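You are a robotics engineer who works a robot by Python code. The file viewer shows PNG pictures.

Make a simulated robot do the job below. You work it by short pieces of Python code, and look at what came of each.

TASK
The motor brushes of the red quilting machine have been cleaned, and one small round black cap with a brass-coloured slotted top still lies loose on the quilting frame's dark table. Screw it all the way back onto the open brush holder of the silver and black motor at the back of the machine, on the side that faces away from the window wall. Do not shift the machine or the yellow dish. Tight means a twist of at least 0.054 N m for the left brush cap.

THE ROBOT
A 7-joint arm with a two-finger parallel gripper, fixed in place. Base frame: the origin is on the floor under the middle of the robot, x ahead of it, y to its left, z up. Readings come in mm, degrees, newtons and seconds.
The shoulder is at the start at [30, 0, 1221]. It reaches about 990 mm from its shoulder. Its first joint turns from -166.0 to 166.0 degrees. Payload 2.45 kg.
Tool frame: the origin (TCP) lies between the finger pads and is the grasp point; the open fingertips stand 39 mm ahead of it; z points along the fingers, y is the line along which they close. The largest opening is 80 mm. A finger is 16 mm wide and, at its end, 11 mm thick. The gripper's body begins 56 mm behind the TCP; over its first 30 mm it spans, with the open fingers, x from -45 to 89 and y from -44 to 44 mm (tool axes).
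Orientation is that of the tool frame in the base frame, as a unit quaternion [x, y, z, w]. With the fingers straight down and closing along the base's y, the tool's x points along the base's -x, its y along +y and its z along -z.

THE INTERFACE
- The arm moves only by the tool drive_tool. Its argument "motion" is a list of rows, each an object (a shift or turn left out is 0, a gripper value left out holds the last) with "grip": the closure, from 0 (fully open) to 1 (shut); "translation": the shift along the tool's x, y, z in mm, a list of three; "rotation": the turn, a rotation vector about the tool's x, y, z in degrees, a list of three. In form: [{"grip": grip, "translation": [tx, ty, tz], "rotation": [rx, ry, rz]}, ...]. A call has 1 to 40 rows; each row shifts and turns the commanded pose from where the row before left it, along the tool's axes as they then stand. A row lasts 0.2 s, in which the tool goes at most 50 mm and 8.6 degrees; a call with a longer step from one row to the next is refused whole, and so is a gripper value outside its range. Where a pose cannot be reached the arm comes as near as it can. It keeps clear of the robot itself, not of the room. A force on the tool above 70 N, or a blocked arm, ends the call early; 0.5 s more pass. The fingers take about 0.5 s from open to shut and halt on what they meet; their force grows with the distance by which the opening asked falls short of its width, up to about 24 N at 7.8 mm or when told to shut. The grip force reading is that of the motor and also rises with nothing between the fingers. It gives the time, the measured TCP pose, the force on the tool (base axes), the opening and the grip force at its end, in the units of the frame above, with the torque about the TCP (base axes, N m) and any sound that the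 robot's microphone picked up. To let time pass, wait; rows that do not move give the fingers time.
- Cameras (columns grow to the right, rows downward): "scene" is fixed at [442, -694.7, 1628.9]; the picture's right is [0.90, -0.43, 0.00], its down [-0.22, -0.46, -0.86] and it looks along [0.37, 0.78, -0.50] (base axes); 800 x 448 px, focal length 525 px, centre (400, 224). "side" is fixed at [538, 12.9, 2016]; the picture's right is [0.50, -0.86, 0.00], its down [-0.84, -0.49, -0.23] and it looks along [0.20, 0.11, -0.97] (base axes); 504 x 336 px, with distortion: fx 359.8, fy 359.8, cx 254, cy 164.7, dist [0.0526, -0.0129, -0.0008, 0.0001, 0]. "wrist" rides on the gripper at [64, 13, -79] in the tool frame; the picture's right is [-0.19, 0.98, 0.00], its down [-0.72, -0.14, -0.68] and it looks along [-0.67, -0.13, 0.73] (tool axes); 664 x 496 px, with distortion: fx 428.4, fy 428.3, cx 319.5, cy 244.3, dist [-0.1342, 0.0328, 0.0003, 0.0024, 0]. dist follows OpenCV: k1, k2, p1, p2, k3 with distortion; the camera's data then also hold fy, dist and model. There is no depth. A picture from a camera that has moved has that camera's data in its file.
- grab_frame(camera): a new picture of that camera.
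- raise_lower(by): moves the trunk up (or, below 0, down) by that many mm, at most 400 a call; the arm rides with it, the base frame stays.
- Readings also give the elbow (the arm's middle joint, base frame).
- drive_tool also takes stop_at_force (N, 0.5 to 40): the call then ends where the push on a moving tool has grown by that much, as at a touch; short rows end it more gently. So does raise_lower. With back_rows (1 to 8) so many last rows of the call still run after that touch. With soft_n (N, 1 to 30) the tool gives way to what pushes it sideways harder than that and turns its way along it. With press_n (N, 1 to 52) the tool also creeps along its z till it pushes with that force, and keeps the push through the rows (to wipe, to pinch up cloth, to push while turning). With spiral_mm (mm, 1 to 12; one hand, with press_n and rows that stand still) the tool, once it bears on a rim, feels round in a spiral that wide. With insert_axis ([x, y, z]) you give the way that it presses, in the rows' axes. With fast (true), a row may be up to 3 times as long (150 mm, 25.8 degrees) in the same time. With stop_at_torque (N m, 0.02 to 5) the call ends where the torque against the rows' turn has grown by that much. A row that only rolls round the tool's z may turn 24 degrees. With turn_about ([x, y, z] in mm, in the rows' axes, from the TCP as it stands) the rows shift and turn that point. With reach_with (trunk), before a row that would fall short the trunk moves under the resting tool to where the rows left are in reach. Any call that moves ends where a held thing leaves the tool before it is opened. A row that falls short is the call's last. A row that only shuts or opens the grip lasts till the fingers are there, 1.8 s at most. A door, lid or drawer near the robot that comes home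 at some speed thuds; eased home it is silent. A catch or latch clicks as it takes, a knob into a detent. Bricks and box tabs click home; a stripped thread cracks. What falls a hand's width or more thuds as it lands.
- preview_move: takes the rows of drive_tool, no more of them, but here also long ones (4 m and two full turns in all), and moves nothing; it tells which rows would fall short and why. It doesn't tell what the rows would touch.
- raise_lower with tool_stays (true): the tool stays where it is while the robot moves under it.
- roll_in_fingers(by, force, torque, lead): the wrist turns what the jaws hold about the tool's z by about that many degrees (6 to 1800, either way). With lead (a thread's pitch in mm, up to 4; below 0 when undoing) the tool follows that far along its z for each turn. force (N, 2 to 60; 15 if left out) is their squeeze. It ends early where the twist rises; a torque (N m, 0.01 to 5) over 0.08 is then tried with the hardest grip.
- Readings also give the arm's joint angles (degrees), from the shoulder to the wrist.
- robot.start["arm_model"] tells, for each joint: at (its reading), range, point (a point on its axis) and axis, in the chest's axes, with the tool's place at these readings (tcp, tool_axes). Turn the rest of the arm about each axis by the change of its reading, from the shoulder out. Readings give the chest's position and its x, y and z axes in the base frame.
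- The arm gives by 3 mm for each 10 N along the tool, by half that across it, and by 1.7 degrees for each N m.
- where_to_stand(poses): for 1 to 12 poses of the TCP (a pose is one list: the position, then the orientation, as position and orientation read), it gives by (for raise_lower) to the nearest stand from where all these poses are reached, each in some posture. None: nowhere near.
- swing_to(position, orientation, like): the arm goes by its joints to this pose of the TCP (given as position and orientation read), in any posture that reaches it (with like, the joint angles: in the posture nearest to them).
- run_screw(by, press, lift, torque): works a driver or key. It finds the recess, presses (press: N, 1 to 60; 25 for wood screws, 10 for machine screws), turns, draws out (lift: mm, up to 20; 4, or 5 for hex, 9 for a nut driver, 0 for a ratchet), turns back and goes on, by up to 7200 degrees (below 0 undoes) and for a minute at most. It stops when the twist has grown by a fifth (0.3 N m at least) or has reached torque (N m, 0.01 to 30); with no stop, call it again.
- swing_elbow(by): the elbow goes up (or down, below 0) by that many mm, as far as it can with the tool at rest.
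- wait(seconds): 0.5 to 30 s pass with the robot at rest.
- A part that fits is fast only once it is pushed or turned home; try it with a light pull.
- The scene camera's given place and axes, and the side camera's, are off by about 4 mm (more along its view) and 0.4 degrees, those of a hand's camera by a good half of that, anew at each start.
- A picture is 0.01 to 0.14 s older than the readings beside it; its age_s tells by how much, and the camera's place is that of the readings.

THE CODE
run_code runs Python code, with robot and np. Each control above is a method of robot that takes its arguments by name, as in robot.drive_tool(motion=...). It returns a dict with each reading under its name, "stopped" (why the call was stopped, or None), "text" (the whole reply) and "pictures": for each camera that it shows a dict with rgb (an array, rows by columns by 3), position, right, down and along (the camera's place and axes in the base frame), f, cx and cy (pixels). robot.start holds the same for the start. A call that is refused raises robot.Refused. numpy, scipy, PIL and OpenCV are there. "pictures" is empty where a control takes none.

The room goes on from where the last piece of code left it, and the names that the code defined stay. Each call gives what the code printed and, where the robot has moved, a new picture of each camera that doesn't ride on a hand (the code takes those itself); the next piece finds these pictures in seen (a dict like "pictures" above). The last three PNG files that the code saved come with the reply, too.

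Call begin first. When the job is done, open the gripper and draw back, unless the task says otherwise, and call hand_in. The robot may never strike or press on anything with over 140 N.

Request:
begin()

```text
The code runs in /workdir/runs/start0.
time_s: 0.0
position: [492.2, 308.3, 1291.4]
orientation: [0.0, 1.0, 0.001, 0.0]
wrist_force: [0.0, 0.0, -0.2]
moment: [0.01, 0.02, -0.02]
gripper_width: 80.0
finger_force: 0.1
joint angles: [-31.7, 22.0, 2.8, 87.4, -1.1, 70.7, 34.7]
elbow: [189.9, 100.6, 1584.0]
trunk travel left (down, up): [-250.0, 290.0]
chest position: [0.4, 0.2, 1221.2]
chest axes: [[1.0, -0.0002, -0.0003], [0.0002, 1.0, -0.0001], [0.0003, 0.0001, 1.0]]
at 0 s; pictures: scene, side
```

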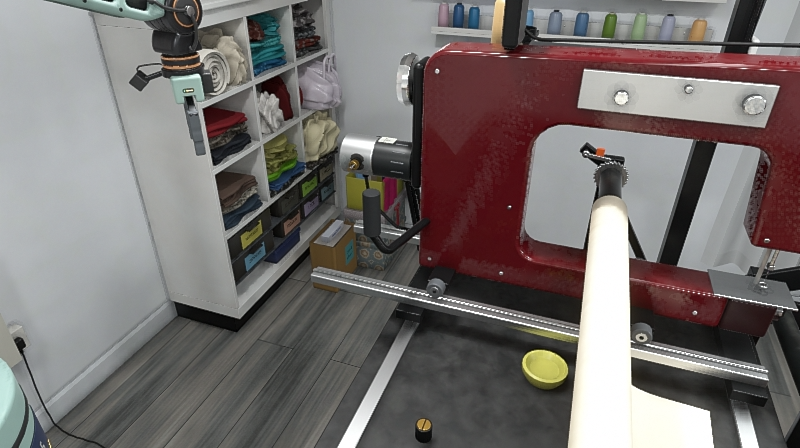

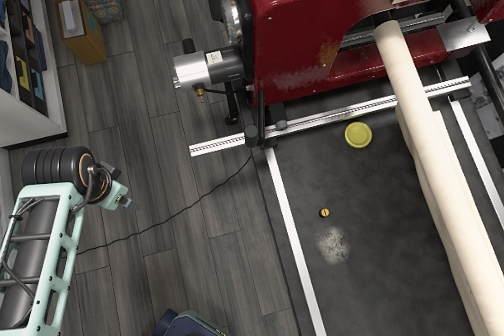

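```python
import json
from PIL import Image
s=robot.start
for k,v in s.items():
    if k!='pictures': print(k, v)
for k,v in s['pictures'].items():
    print(k,{a:b for a,b in v.items() if a!='rgb'})
def crop(p,box,sc,name):
    im=Image.fromarray(np.asarray(p['rgb']).astype(np.uint8)).crop(box)
    im=im.resize((int(im.width*sc),int(im.height*sc)),Image.BICUBIC); im.save(name)
crop(s['pictures']['scene'],(310,110,450,270),6,'a.png')
crop(s['pictures']['side'],(150,20,290,170),6,'b.png')
crop(s['pictures']['scene'],(380,390,470,448),10,'c.png')
```

```text
stopped None
text time_s: 0.0
position: [492.2, 308.3, 1291.4]
orientation: [0.0, 1.0, 0.001, 0.0]
wrist_force: [0.0, 0.0, -0.2]
moment: [0.01, 0.02, -0.02]
gripper_width: 80.0
finger_force: 0.1
joint angles: [-31.7, 22.0, 2.8, 87.4, -1.1, 70.7, 34.7]
elbow: [189.9, 100.6, 1584.0]
trunk travel left (down, up): [-250.0, 290.0]
chest position: [0.4, 0.2, 1221.2]
chest axes: [[1.0, -0.0002, -0.0003], [0.0002, 1.0, -0.0001], [0.0003, 0.0001, 1.0]]
time_s 0.0
position [492.2, 308.3, 1291.4]
orientation [0.0, 1.0, 0.001, 0.0]
wrist_force [0.0, 0.0, -0.2]
moment [0.01, 0.02, -0.02]
gripper_width 80.0
finger_force 0.1
joint angles [-31.7, 22.0, 2.8, 87.4, -1.1, 70.7, 34.7]
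elbow [189.9, 100.6, 1584.0]
trunk travel left (down, up) [-250.0, 290.0]
chest position [0.4, 0.2, 1221.2]
chest axes [[1.0, -0.0002, -0.0003], [0.0002, 1.0, -0.0001], [0.0003, 0.0001, 1.0]]
arm_model {'at': [-31.69, 21.97, 2.79, 87.36, -1.1, 70.71, 34.65], 'range': [[-164.0, 164.0], [-84.0, 118.0], [-147.0, 147.0], [2.0, 147.0], [-164.0, 164.0], [-115.0, 115.0], [-172.0, 172.0]], 'point': [[29.7, -0.1, -172.8], [29.6, -0.1, 0.3], [68.3, 23.7, 113.2], [188.8, 100.4, 361.7], [293.0, 171.4, 359.5], [490.7, 308.0, 275.4], [490.8, 308.0, 205.4]], 'axis': [[0.0003, 0.0001, -1.0], [-0.5253, 0.8509, -0.0001], [0.318, 0.1964, 0.9275], [-0.563, 0.8262, 0.0181], [0.7766, 0.5365, -0.3302], [-0.5683, 0.8228, 0.0], [0.0002, 0.0001, -1.0]], 'slides': [False, False, False, False, False, False, False], 'tcp': [490.8, 308.0, 71.8], 'tool_axes': [[-1.0, 0.0003, -0.0002], [0.0003, 1.0, 0.0001], [0.0002, 0.0001, -1.0]]}
scene {'position': array([ 442. , -694.7, 1628.9]), 'right': array([ 0.9038, -0.428 ,  0.    ]), 'down': array([-0.2161, -0.4563, -0.8632]), 'along': array([ 0.3695,  0.7801, -0.5049]), 'f': 525.4, 'cx': 400.0, 'cy': 224.0, 'age_s': 0.095}
wrist {'position': array([ 427.6,  322.1, 1371.5]), 'right': array([ 0.1939,  0.981 , -0.0013]), 'down': array([ 0.7181, -0.1411,  0.6814]), 'along': array([ 0.6684, -0.133 , -0.7319]), 'f': 428.4, 'cx': 319.5, 'cy': 244.3, 'fy': 428.3, 'dist': array([-0.1342,  0.0328,  0.0003,  0.0024,  0.    ]), 'model': 'radial', 'age_s': 0.109}
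side {'position': array([ 538. ,   12.9, 2016. ]), 'right': array([ 0.5026, -0.8645,  0.    ]), 'down': array([-0.842 , -0.4896, -0.2267]), 'along': array([ 0.196 ,  0.1139, -0.974 ]), 'f': 359.8, 'cx': 254.0, 'cy': 164.7, 'fy': 359.8, 'dist': array([ 0.0526, -0.0129, -0.0008,  0.0001,  0.    ]), 'model': 'radial', 'age_s': 0.1}
at 0 s; pictures: a.png, b.png, c.png
```

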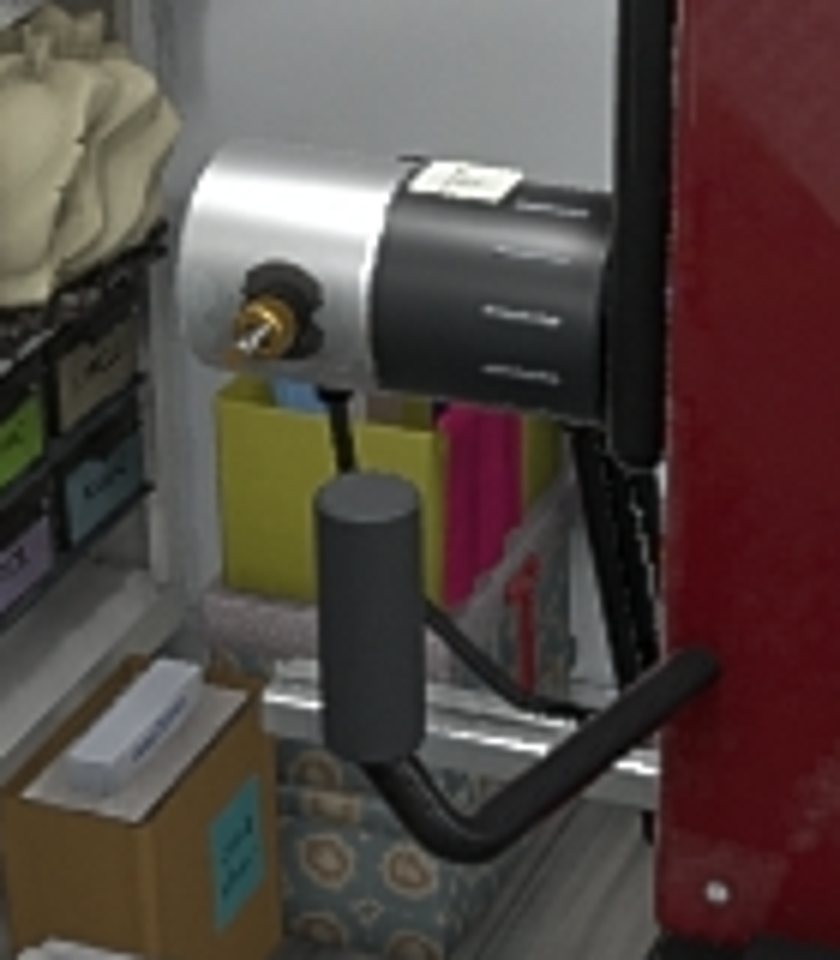

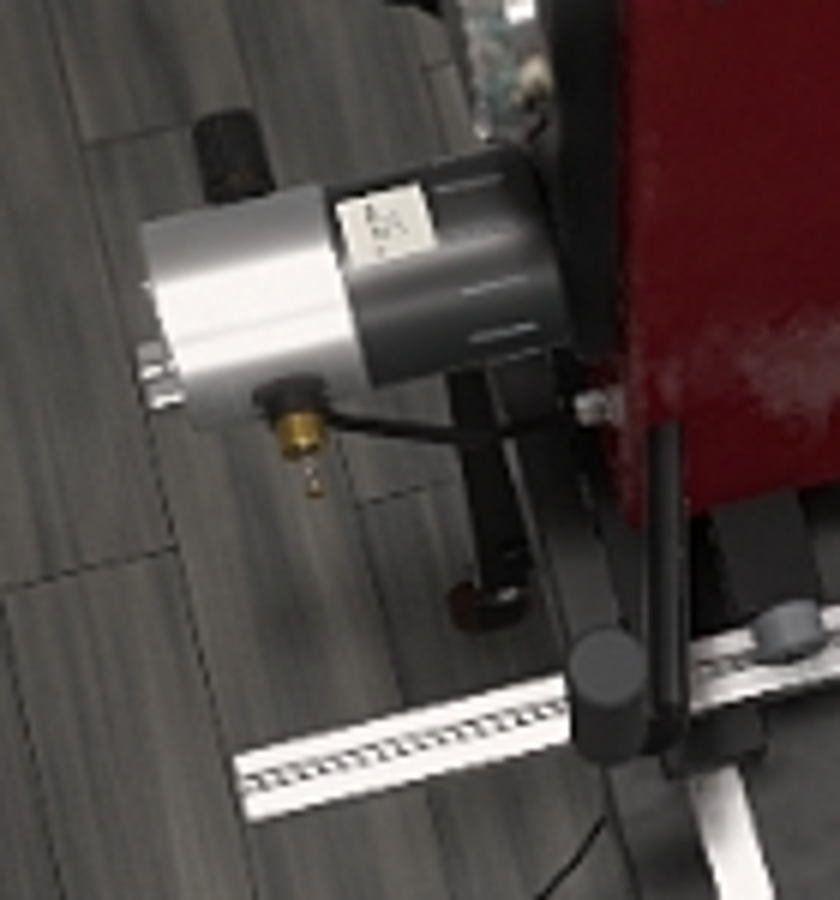

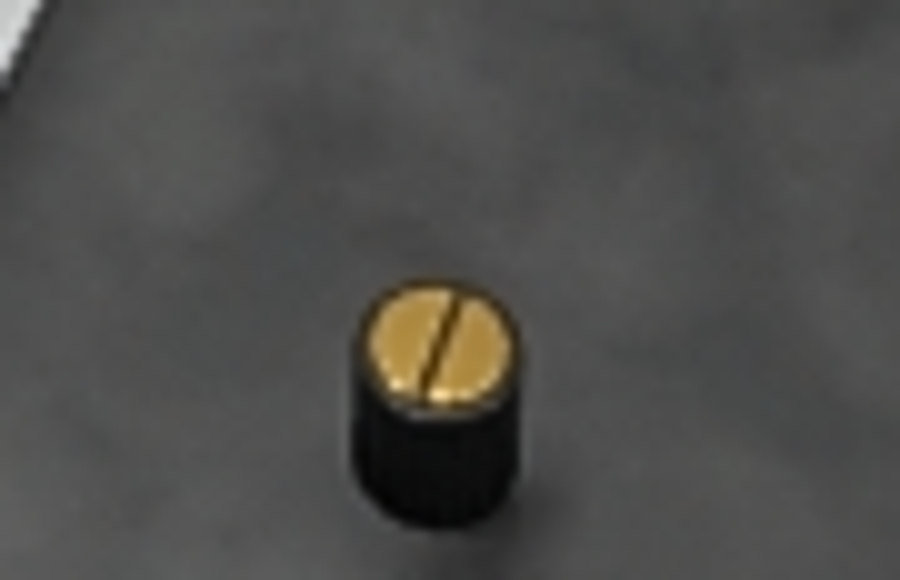

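```python
import cv2
from scipy.spatial.transform import Rotation as Rot
np.set_printoptions(precision=3,suppress=True)
def K(p): return np.array([[p['f'],0,p['cx']],[0,p.get('fy',p['f']),p['cy']],[0,0,1.]])
def D(p): return np.array(p.get('dist',np.zeros(5)),float)
def Rc(p):
    M=np.array([p['right'],p['down'],p['along']],float).T
    u,_,vt=np.linalg.svd(M); return u@vt
def ray(p,uv):
    n=cv2.undistortPointsIter(np.array([[uv]],float),K(p),D(p),None,None,(3,100,1e-9))[0,0]
    d=Rc(p)@np.array([n[0],n[1],1.]); return np.array(p['position'],float),d/np.linalg.norm(d)
def proj(p,X):
    X=np.atleast_2d(np.array(X,float)); Y=(X-np.array(p['position']))@Rc(p)
    return cv2.projectPoints(Y,np.zeros(3),np.zeros(3),K(p),D(p))[0][:,0]
def tri(obs):
    A=np.zeros((3,3));b=np.zeros(3);rs=[ray(p,uv) for p,uv in obs]
    for o,d in rs:
        M=np.eye(3)-np.outer(d,d);A+=M;b+=M@o
    X=np.linalg.solve(A,b)
    return X,[float(np.linalg.norm(np.cross(X-o,d))) for o,d in rs]
def onz(p,uv,z):
    o,d=ray(p,uv); return o+d*(z-o[2])/d[2]
sc=s['pictures']['scene'];sd=s['pictures']['side']
A=lambda x,y:(310+x/6-.5,110+y/6-.5)
B=lambda x,y:(150+x/6-.5,20+y/6-.5)
print('cap',tri([(sc,(380+44-.5,390+34.6-.5)),(sd,(325,212.5))]))
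print('spring tip',tri([(sc,A(238,357)),(sd,B(316,490))]))
print('brass',tri([(sc,A(260,333)),(sd,B(302,445))]))
print('handle top',tri([(sc,A(367,497)),(sd,B(607,665))]))
print('rail end',tri([(sc,(314,273)),(sd,B(243,785))]))
print('dish',tri([(sc,(545,365)),(sd,(358,134))]))
print('label',tri([(sc,A(466,180)),(sd,B(386,225))]))
Image.fromarray(s['pictures']['wrist']['rgb']).save('a.png')
Image.fromarray(sd['rgb']).resize((1512,1008),Image.BICUBIC).save('b.png')
Image.fromarray(sc['rgb']).resize((1600,896),Image.BICUBIC).save('c.png')
```

```text
cap (array([ 755.749, -130.595,  828.16 ]), [0.8913461925058083, 0.8913461925059246])
spring tip (array([ 793.12 ,  313.924, 1147.753]), [2.2758595512747304, 2.275859551274588])
brass (array([ 807.716,  329.903, 1148.115]), [2.438549654409759, 2.4385496544099823])
handle top (array([ 783.362,  163.979, 1161.118]), [1.4580121640415946, 1.4580121640416868])
rail end (array([704.176, 354.17 , 868.616]), [0.6236433982129682, 0.6236433982132702])
dish (array([1054.326, -104.125,  822.769]), [1.3581053260201368, 1.3581053260195195])
label (array([ 895.491,  335.75 , 1191.937]), [2.2063372459199937, 2.2063372459200403])
at 0 s; pictures: a.png, b.png, c.png
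```

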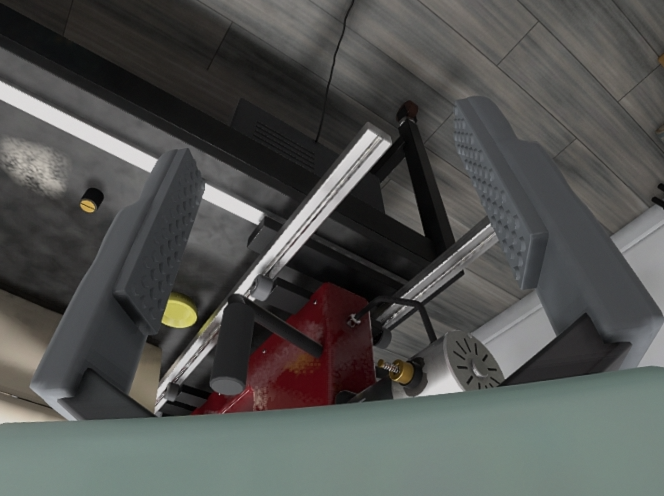

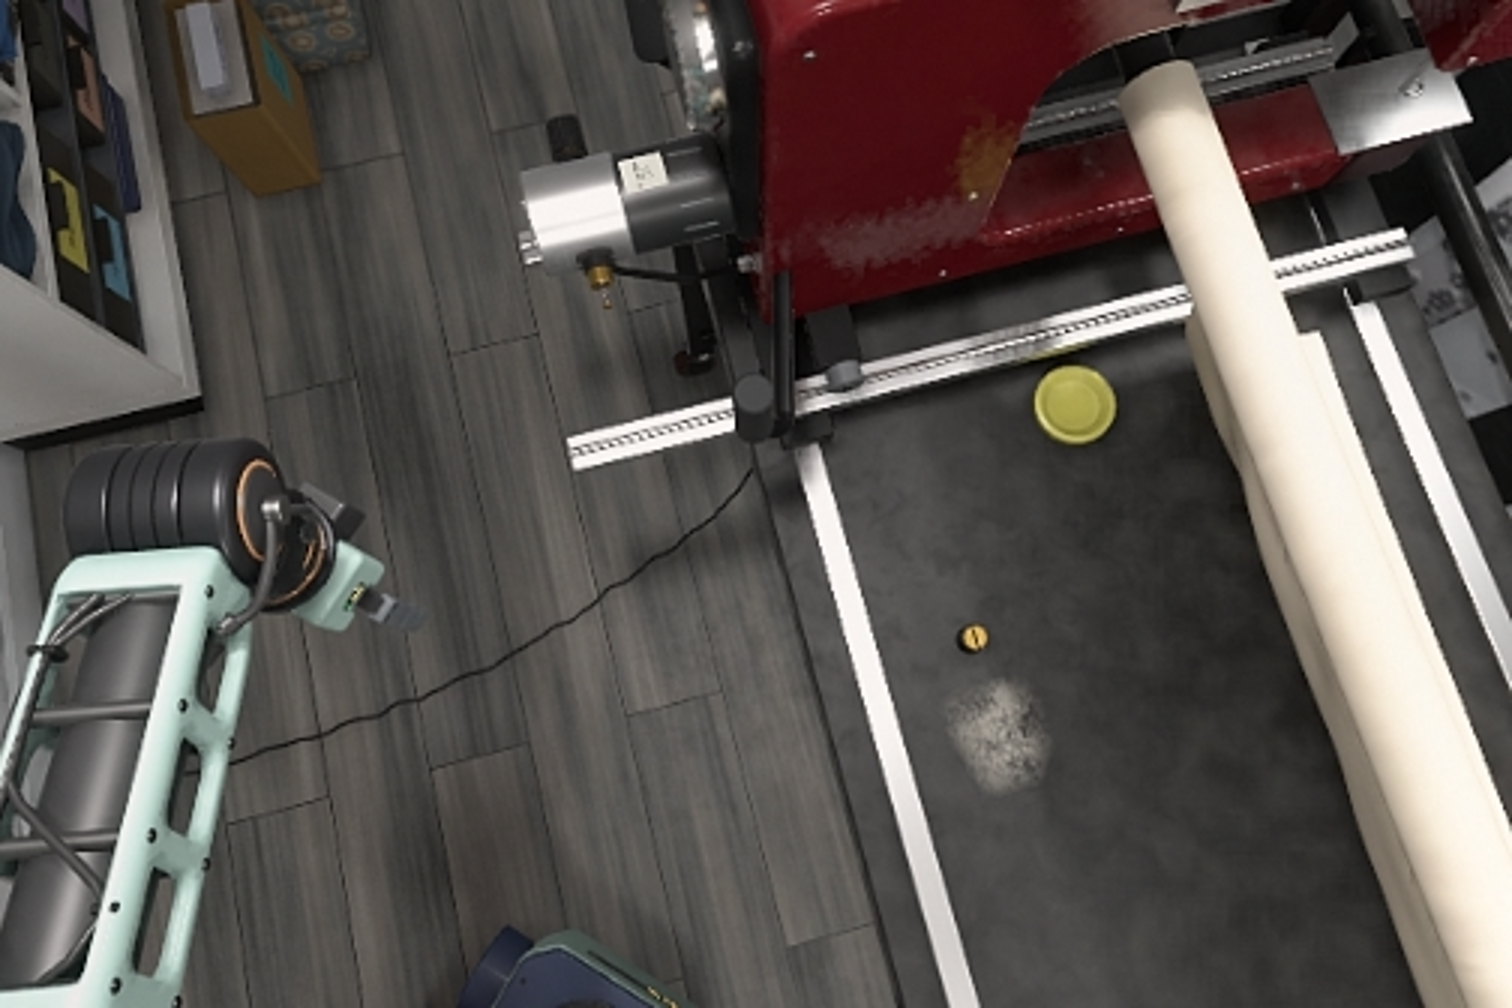

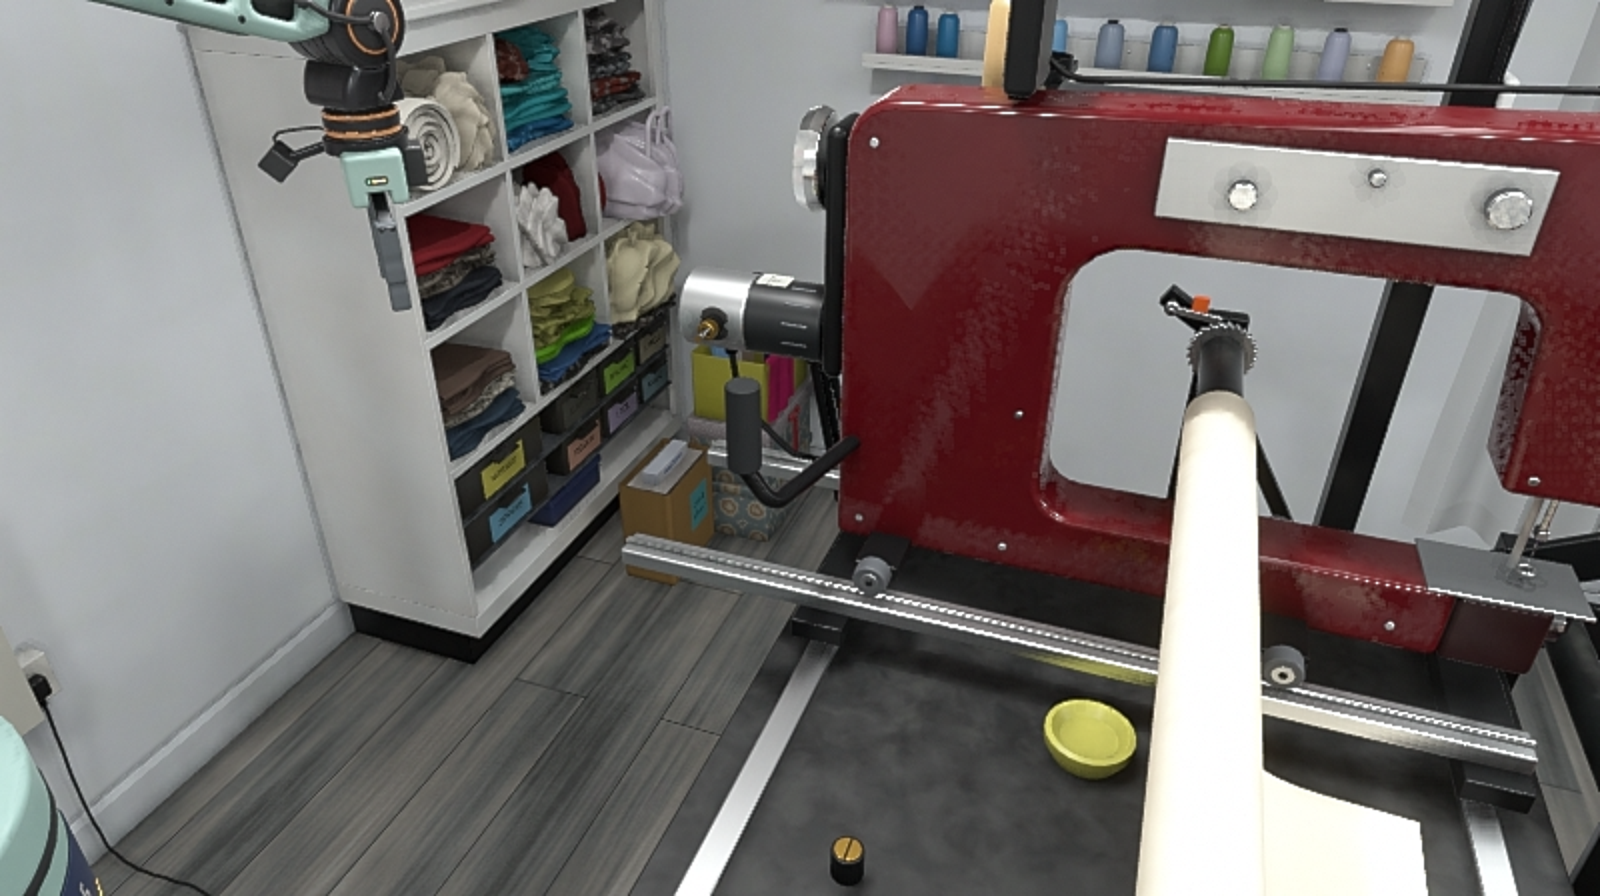

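```python
S3=lambda x,y:(x/3-.33,y/3-.33)
S2=lambda x,y:(x/2-.25,y/2-.25)
p1=onz(sd,S3(570,452),869);p2=onz(sd,S3(1408,243),869);print(p1,p2,(p2-p1)/np.linalg.norm(p2-p1))
q1=onz(sc,S2(628,540),869);q2=onz(sc,S2(1535,748),869);print(q1,q2,(q2-q1)/np.linalg.norm(q2-q1))
print('far cap',onz(sd,B(228,120),1148),onz(sd,B(316,490),1148))
last=s
def pose(r=None):
    r=r or last
    return np.array(r['position'],float),Rot.from_quat(r['orientation']).as_matrix()
def rows_to(P0,R0,P1,R1,step=40,ang=8,grip=None):
    rv=Rot.from_matrix(R0.T@R1).as_rotvec()
    n=max(1,int(np.ceil(max(np.linalg.norm(P1-P0)/step,np.degrees(np.linalg.norm(rv))/ang))))
    rows=[];Rk=R0.copy();dR=Rot.from_rotvec(rv/n).as_matrix()
    for i in range(n):
        row={'translation':(Rk.T@((P1-P0)/n)).tolist(),'rotation':np.degrees(rv/n).tolist()}
        if grip is not None: row['grip']=grip
        rows.append(row);Rk=Rk@dR
    return rows
def show(r):
    print({k:r.get(k) for k in ['time_s','position','orientation','wrist_force','moment','gripper_width','finger_force','joint angles','elbow','stopped']})
def drive(rows,quiet=False,**kw):
    global last
    r=robot.drive_tool(motion=rows,**kw);last=r
    if not quiet: print(r['text'].replace('\n',' | '))
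    return r
def go(P,R=None,step=40,ang=8,quiet=False,**kw):
    P0,R0=pose()
    if R is None:R=R0
    rows=rows_to(P0,R0,np.array(P,float),R,step,ang)
    for i in range(0,len(rows),40):
        r=drive(rows[i:i+40],quiet=quiet,**kw)
        if r['stopped']:break
    return r
def frame(z,x):
    z=np.array(z,float);z/=np.linalg.norm(z);x=np.array(x,float);x=x-z*(x@z);x/=np.linalg.norm(x)
    return np.array([x,np.cross(z,x),z]).T
a=np.array([.72,.69,0]);a/=np.linalg.norm(a);up=np.array([0,0,1.]);left=np.cross(up,a)
H=np.array([808,330,1148.])
P0,R0=pose()
for nm,x in [('down',-up),('left',left),('up',up+.01*left)]:
    print(nm,robot.preview_move(motion=rows_to(P0,R0,H-130*a,frame(a,x)))['text'])
```

```text
[704.184 354.891 869.   ] [1387.973 -336.455  869.   ] [ 0.703 -0.711  0.   ]
[707.008 367.29  869.   ] [1392.857 -339.622  869.   ] [ 0.696 -0.718  0.   ]
far cap [ 920.108  440.525 1148.   ] [ 790.755  314.234 1148.   ]
down every row is in reach
left every row is in reach
up every row is in reach
at 0 s; pictures: scene, side
```

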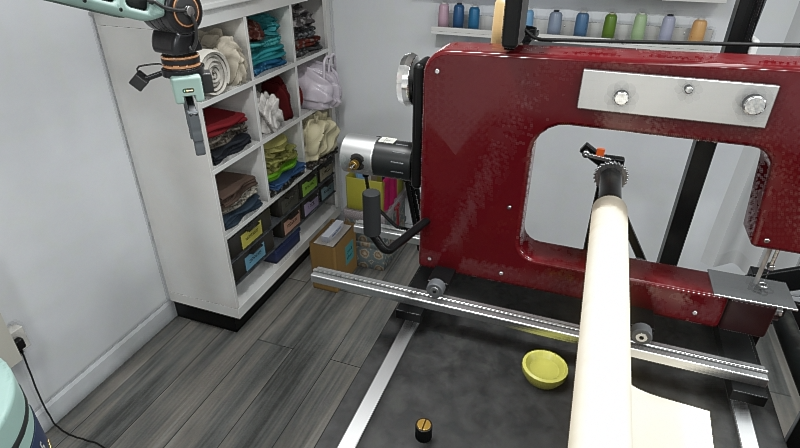

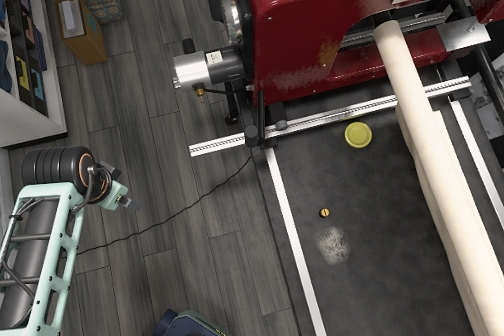

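```python
a=np.array([.714,.700,0]);a/=np.linalg.norm(a);left=np.cross(up,a)
r=go(H-190*a+40*left,frame(a,left))
pics={}
def snap(name,cam='wrist',save=None,sc_=1.5):
    p=robot.grab_frame(camera=cam)['pictures'][cam];pics[name]=p
    p['tcp']=pose()
    if save:
        im=Image.fromarray(p['rgb']);im.resize((int(im.width*sc_),int(im.height*sc_)),Image.BICUBIC).save(save)
    return p
p=snap('h0',save='a.png')
```

```text
time_s: 3.3 | position: [644.3, 225.3, 1149.1] | orientation: [0.274, 0.654, 0.65, 0.273] | wrist_force: [0.7, -0.1, 0.8] | moment: [0.02, -0.02, -0.01] | gripper_width: 80.0 | finger_force: 0.1 | joint angles: [16.8, 49.4, 32.9, 116.2, 139.2, 59.6, -96.6] | elbow: [351.7, -76.3, 1461.0] | joints allow a turn about the tool's z of: [340.0, -130.0] | trunk travel left (down, up): [-250.0, 290.0] | chest position: [0.1, 0.3, 1221.3] | chest axes: [[1.0, -0.0001, -0.0001], [0.0001, 1.0, -0.0002], [0.0001, 0.0002, 1.0]]
at 3 s; pictures: scene, side, a.png
```

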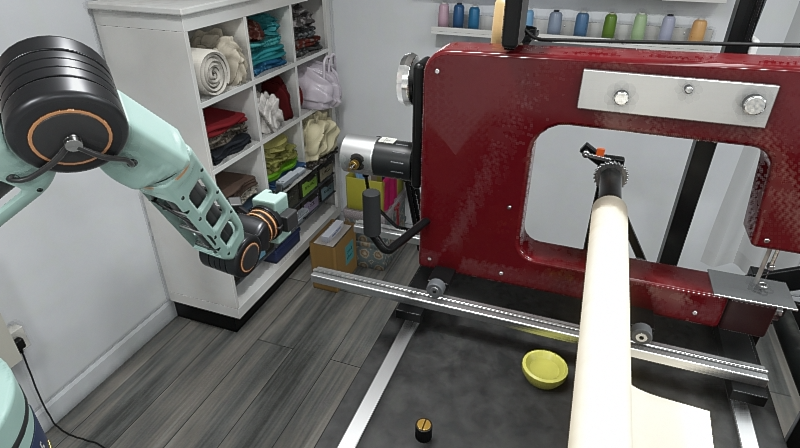

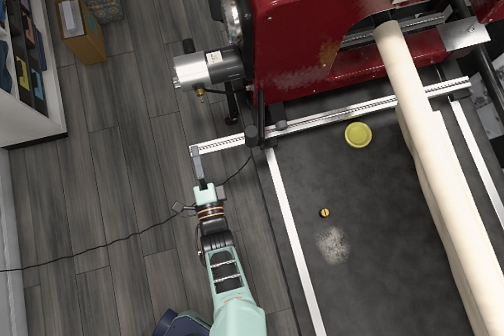

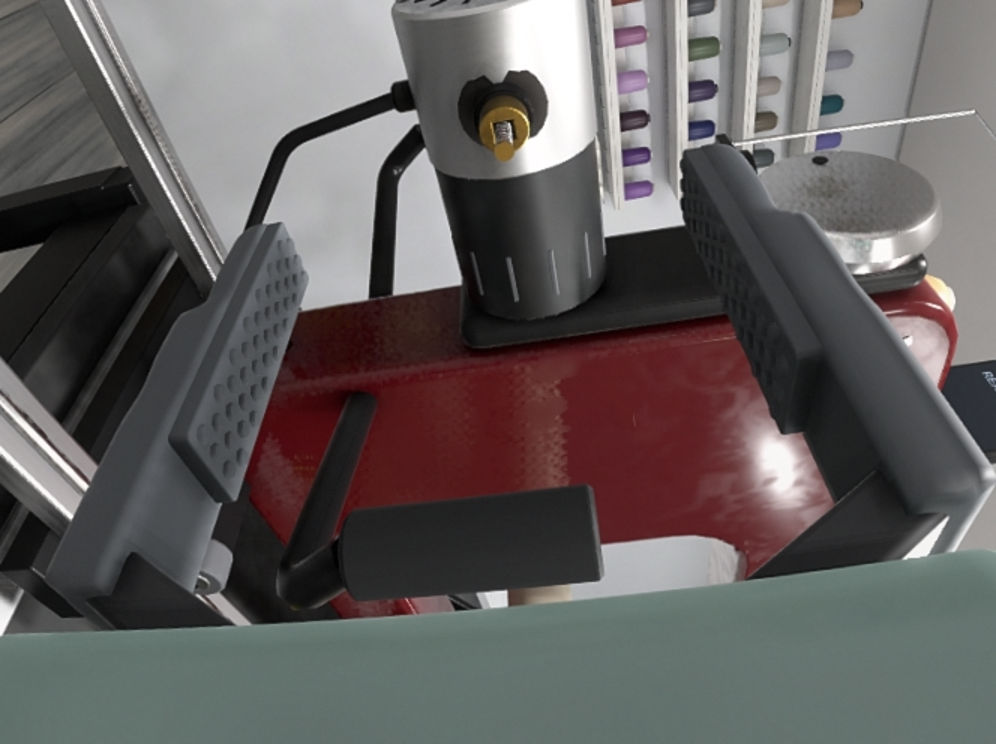

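```python
r=go(H-110*a+10*left,frame(a,left))
p=snap('h1',save='a.png')
r=go(H-65*a+10*left,frame(a,left))
p=snap('h2',save='b.png')
uv=proj(p,H)[0];print(uv)
crop(p,(int(uv[0])-70,int(uv[1])-70,int(uv[0])+70,int(uv[1])+70),7,'c.png')
print(int(uv[0])-70,int(uv[1])-70)
```

```text
time_s: 5.2 | position: [720.6, 258.2, 1148.5] | orientation: [0.274, 0.651, 0.653, 0.273] | wrist_force: [0.1, 0.8, 0.0] | moment: [0.01, 0.03, -0.01] | gripper_width: 80.0 | finger_force: 0.2 | joint angles: [11.8, 55.5, 33.0, 100.0, 137.6, 51.3, -91.9] | elbow: [377.8, -51.6, 1423.0] | joints allow a turn about the tool's z of: [340.0, -130.0] | trunk travel left (down, up): [-250.0, 290.0] | chest position: [0.2, 0.0, 1219.6] | chest axes: [[1.0, -0.0001, -0.0003], [0.0001, 1.0, 0.0001], [0.0003, -0.0001, 1.0]]
time_s: 6.0 | position: [755.1, 291.8, 1149.2] | orientation: [0.274, 0.651, 0.653, 0.272] | wrist_force: [0.3, -0.3, 0.0] | moment: [0.01, -0.03, -0.01] | gripper_width: 80.0 | finger_force: 0.0 | joint angles: [7.6, 58.8, 32.9, 91.3, 137.8, 47.0, -90.2] | elbow: [395.1, -28.4, 1401.8] | joints allow a turn about the tool's z of: [340.0, -130.0] | trunk travel left (down, up): [-250.0, 290.0] | chest position: [0.2, 0.1, 1219.6] | chest axes: [[1.0, -0.0001, -0.0003], [0.0001, 1.0, 0.0], [0.0003, 0.0, 1.0]]
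[322.54  131.209]
252 61
at 6 s; pictures: scene, side, a.png, b.png, c.png
```

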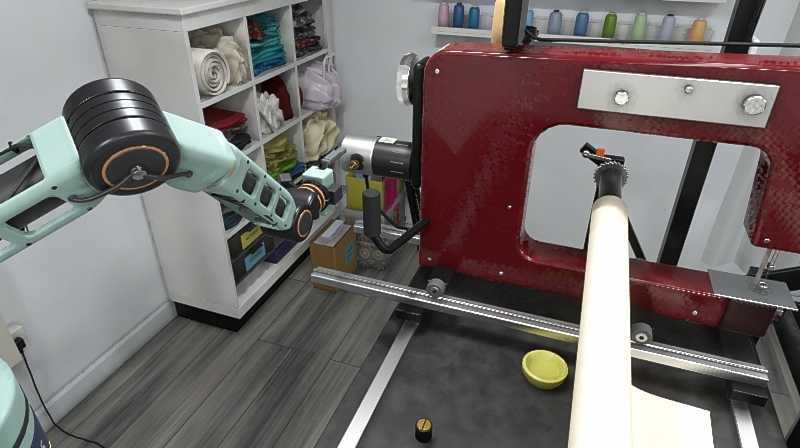

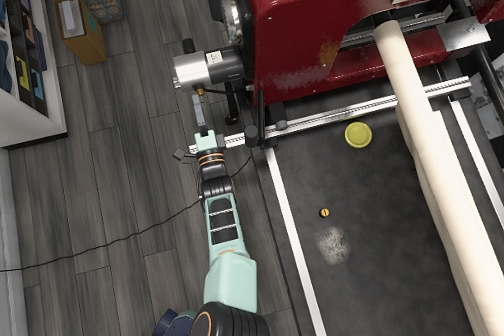

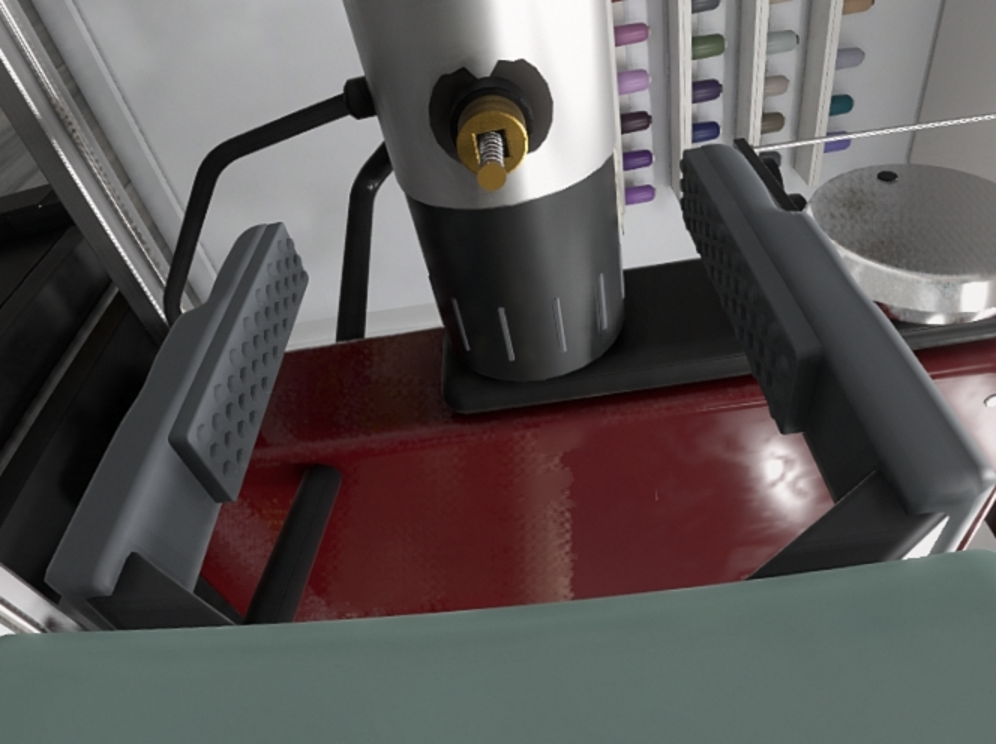

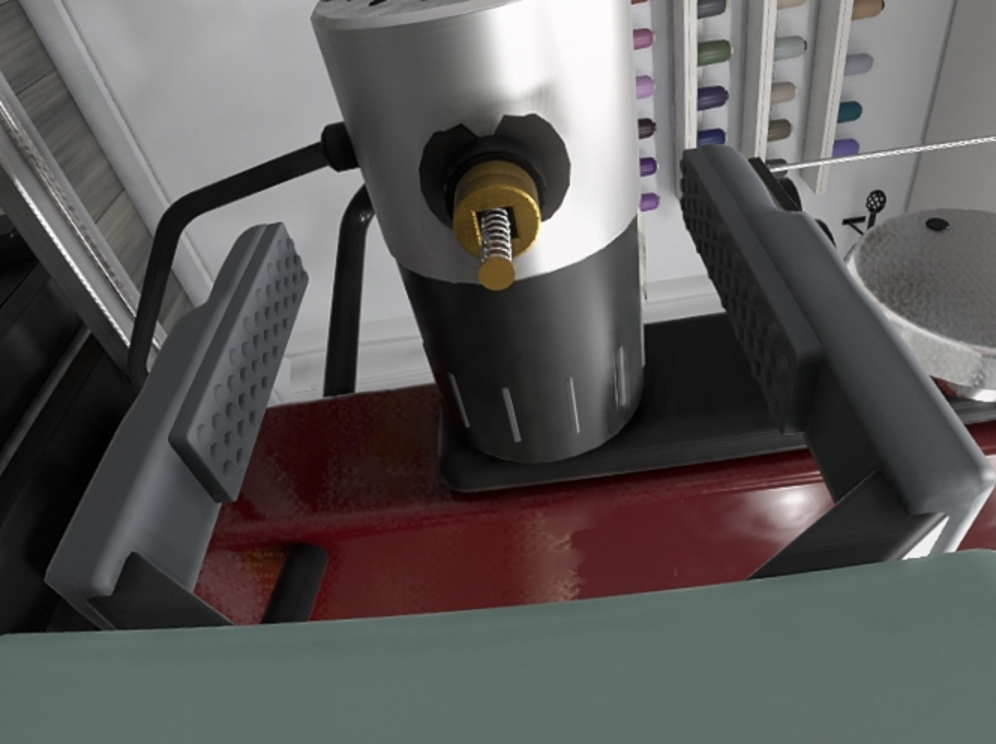

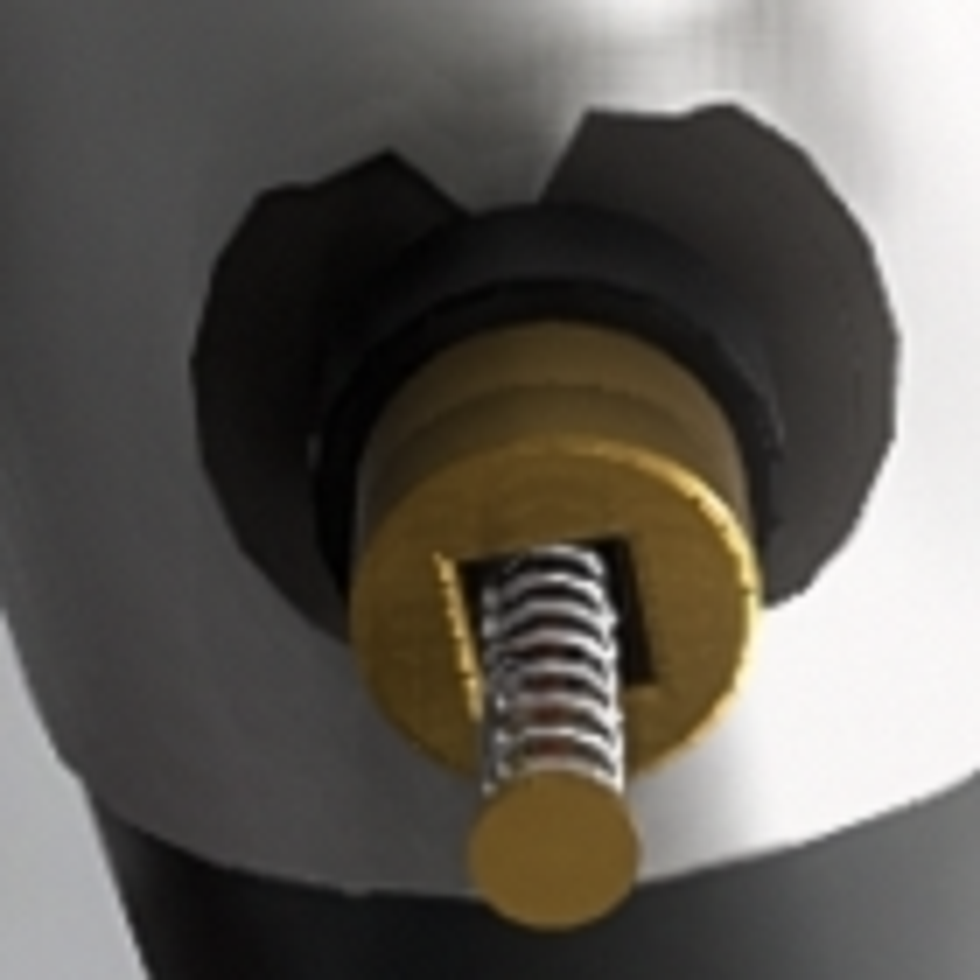

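```python
def Rroll(deg,ax=None):
    ax=a if ax is None else ax
    return frame(ax,left)@Rot.from_euler('z',deg,degrees=True).as_matrix()
def cropat(p,X,name,h=70,k=7):
    uv=proj(p,X)[0];x0,y0=int(uv[0])-h,int(uv[1])-h
    crop(p,(x0,y0,x0+2*h,y0+2*h),k,name);print(name,'origin',x0,y0,'scale',k,'proj',uv);return x0,y0
for nm,deg,fn in [('h3',45,None),('h4',90,'a.png'),('h5',0,None),('h6',-45,None),('h7',-90,'b.png')]:
    r=go(H-55*a+3*left,Rroll(deg),quiet=True);show(r)
    robot.wait(seconds=0.5)
    p=snap(nm)
    if fn: cropat(p,H,fn,h=90,k=5)
```

```text
{'time_s': 8.3, 'position': [767.5, 295.0, 1147.7], 'orientation': [0.503, 0.499, 0.705, 0.008], 'wrist_force': [0.7, 0.0, -0.4], 'moment': [-0.03, 0.01, 0.0], 'gripper_width': 80.0, 'finger_force': 0.1, 'joint angles': [15.2, 66.1, 47.0, 88.6, 136.0, 38.4, -56.4], 'elbow': [407.2, -71.1, 1362.0], 'stopped': None}
{'time_s': 10.6, 'position': [765.7, 292.0, 1147.3], 'orientation': [0.654, 0.267, 0.655, -0.269], 'wrist_force': [-0.5, -0.6, -0.3], 'moment': [0.04, -0.04, -0.03], 'gripper_width': 80.0, 'finger_force': 0.0, 'joint angles': [22.7, 75.6, 62.6, 88.8, 136.5, 29.6, -26.4], 'elbow': [407.7, -121.6, 1301.9], 'stopped': None}
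a.png origin 241 21 scale 5 proj [331.177 111.743]
{'time_s': 14.0, 'position': [766.9, 296.1, 1148.5], 'orientation': [0.274, 0.65, 0.653, 0.278], 'wrist_force': [-0.5, -0.4, -0.1], 'moment': [-0.03, -0.04, -0.01], 'gripper_width': 80.0, 'finger_force': 0.1, 'joint angles': [6.8, 60.1, 32.6, 88.4, 137.4, 46.0, -89.8], 'elbow': [397.2, -22.1, 1396.8], 'stopped': None}
{'time_s': 16.2, 'position': [766.7, 292.9, 1147.3], 'orientation': [0.001, 0.708, 0.498, 0.501], 'wrist_force': [0.4, 1.0, -0.7], 'moment': [0.0, 0.01, 0.02], 'gripper_width': 80.0, 'finger_force': 0.1, 'joint angles': [-1.4, 56.5, 19.2, 88.4, 138.7, 51.5, -125.1], 'elbow': [390.1, 19.1, 1415.1], 'stopped': None}
{'time_s': 18.3, 'position': [768.3, 294.1, 1147.9], 'orientation': [-0.266, 0.655, 0.267, 0.655], 'wrist_force': [1.0, 0.2, -0.5], 'moment': [0.01, -0.02, -0.01], 'gripper_width': 80.0, 'finger_force': 0.1, 'joint angles': [-10.6, 54.9, 5.5, 88.4, 142.7, 56.8, -162.4], 'elbow': [376.3, 69.6, 1425.6], 'stopped': None}
b.png origin 222 27 scale 5 proj [312.764 117.895]
at 19 s; pictures: scene, side, a.png, b.png
```

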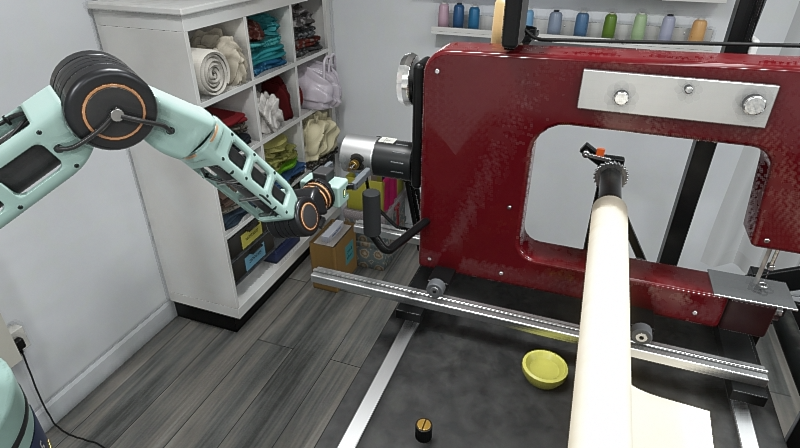

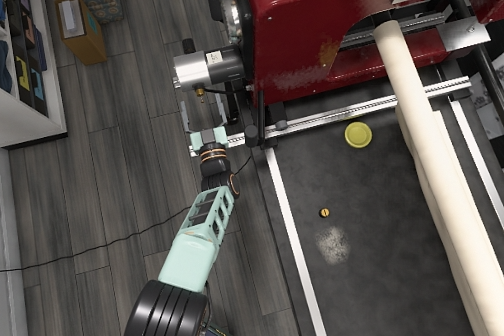

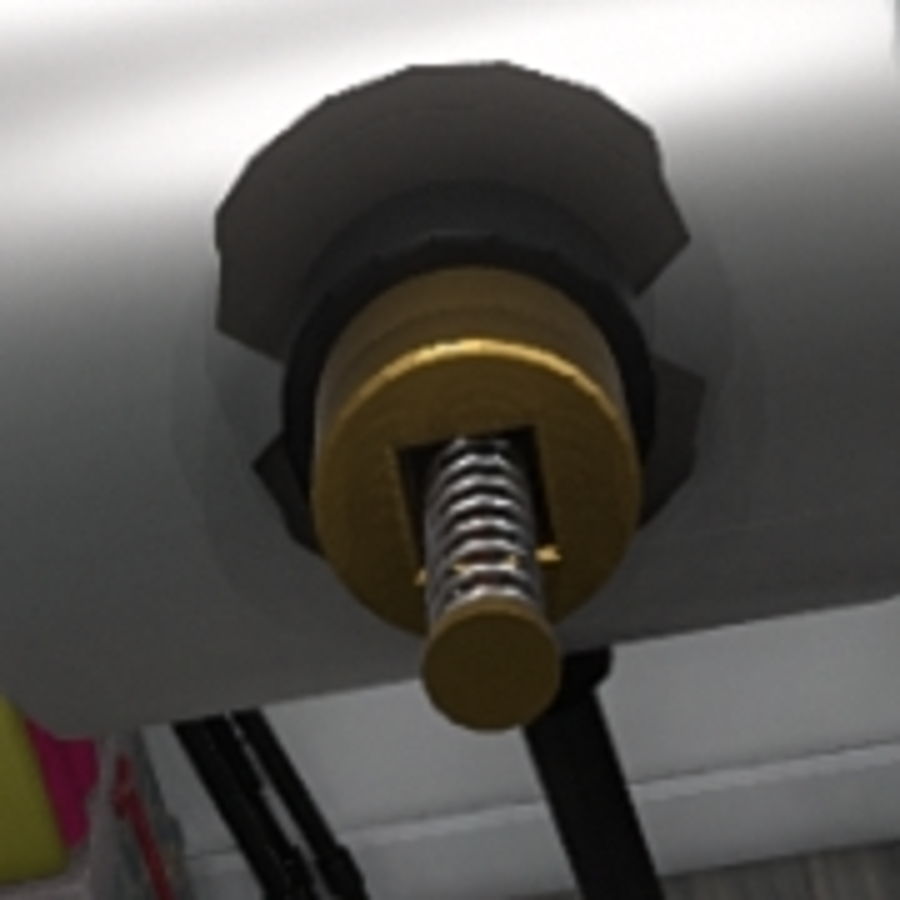

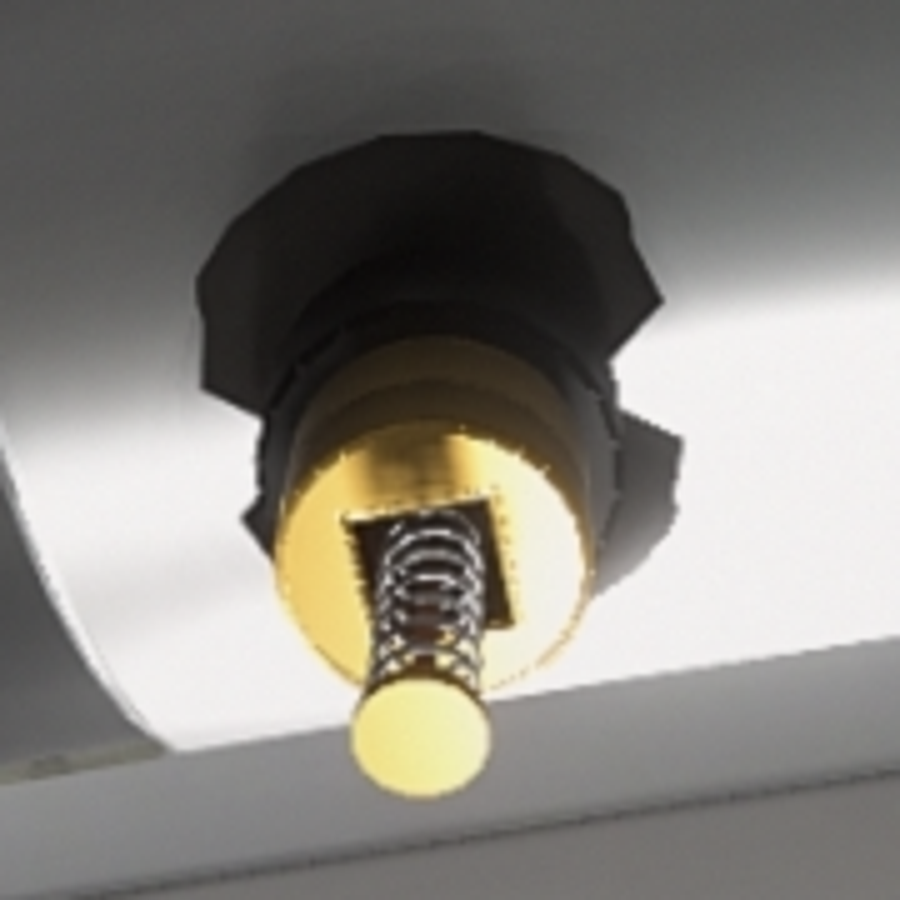

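```python
def C(o,k,x,y): return (o[0]+x/k-.5,o[1]+y/k-.5)
obsT=[(pics['h2'],C((252,61),7,554,851)),(pics['h4'],C((241,21),5,491,672)),(pics['h7'],C((222,27),5,421,741)),(pics['h1'],(491.5/1.5-.5,178/1.5-.5)),(pics['h0'],(504/1.5-.5,152.5/1.5-.5))]
obsF=[(pics['h2'],C((252,61),7,556,617)),(pics['h4'],C((241,21),5,476,497)),(pics['h7'],C((222,27),5,435,560)),(pics['h1'],(492.5/1.5-.5,143/1.5-.5)),(pics['h0'],(504.5/1.5-.5,130/1.5-.5))]
T,e=tri(obsT);print(T,e);F,e=tri(obsF);print(F,e);print((F-T),np.linalg.norm(F-T),(F-T)/np.linalg.norm(F-T))
ims=[]
for nm in ['h0','h1','h3','h5','h6']:
    p=pics[nm];uv=proj(p,(F+T)/2)[0];x0,y0=int(uv[0])-55,int(uv[1])-55
    ims.append(np.array(Image.fromarray(p['rgb']).crop((x0,y0,x0+110,y0+110)).resize((550,550),Image.BICUBIC)));print(nm,x0,y0)
ims.append(ims[0]*0)
Image.fromarray(np.vstack([np.hstack(ims[:3]),np.hstack(ims[3:])])).save('a.png')
Image.fromarray(pics['h4']['rgb']).resize((996,744),Image.BICUBIC).save('b.png')
Image.fromarray(pics['h7']['rgb']).resize((996,744),Image.BICUBIC).save('c.png')
```

```text
[ 786.989  306.362 1150.05 ] [0.6821393483621846, 0.4150862993635975, 0.5185284644702998, 1.3404651626507946, 0.8603145728756999]
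[ 801.732  321.187 1150.537] [0.18750957576843927, 0.5633841654144598, 0.826159586757394, 0.9831809420873434, 1.1625696325788197]
[14.744 14.825  0.486] 20.91385754189275 [0.705 0.709 0.023]
h0 279 38
h1 272 48
h3 285 94
h5 274 108
h6 265 104
at 19 s; pictures: a.png, b.png, c.png
```

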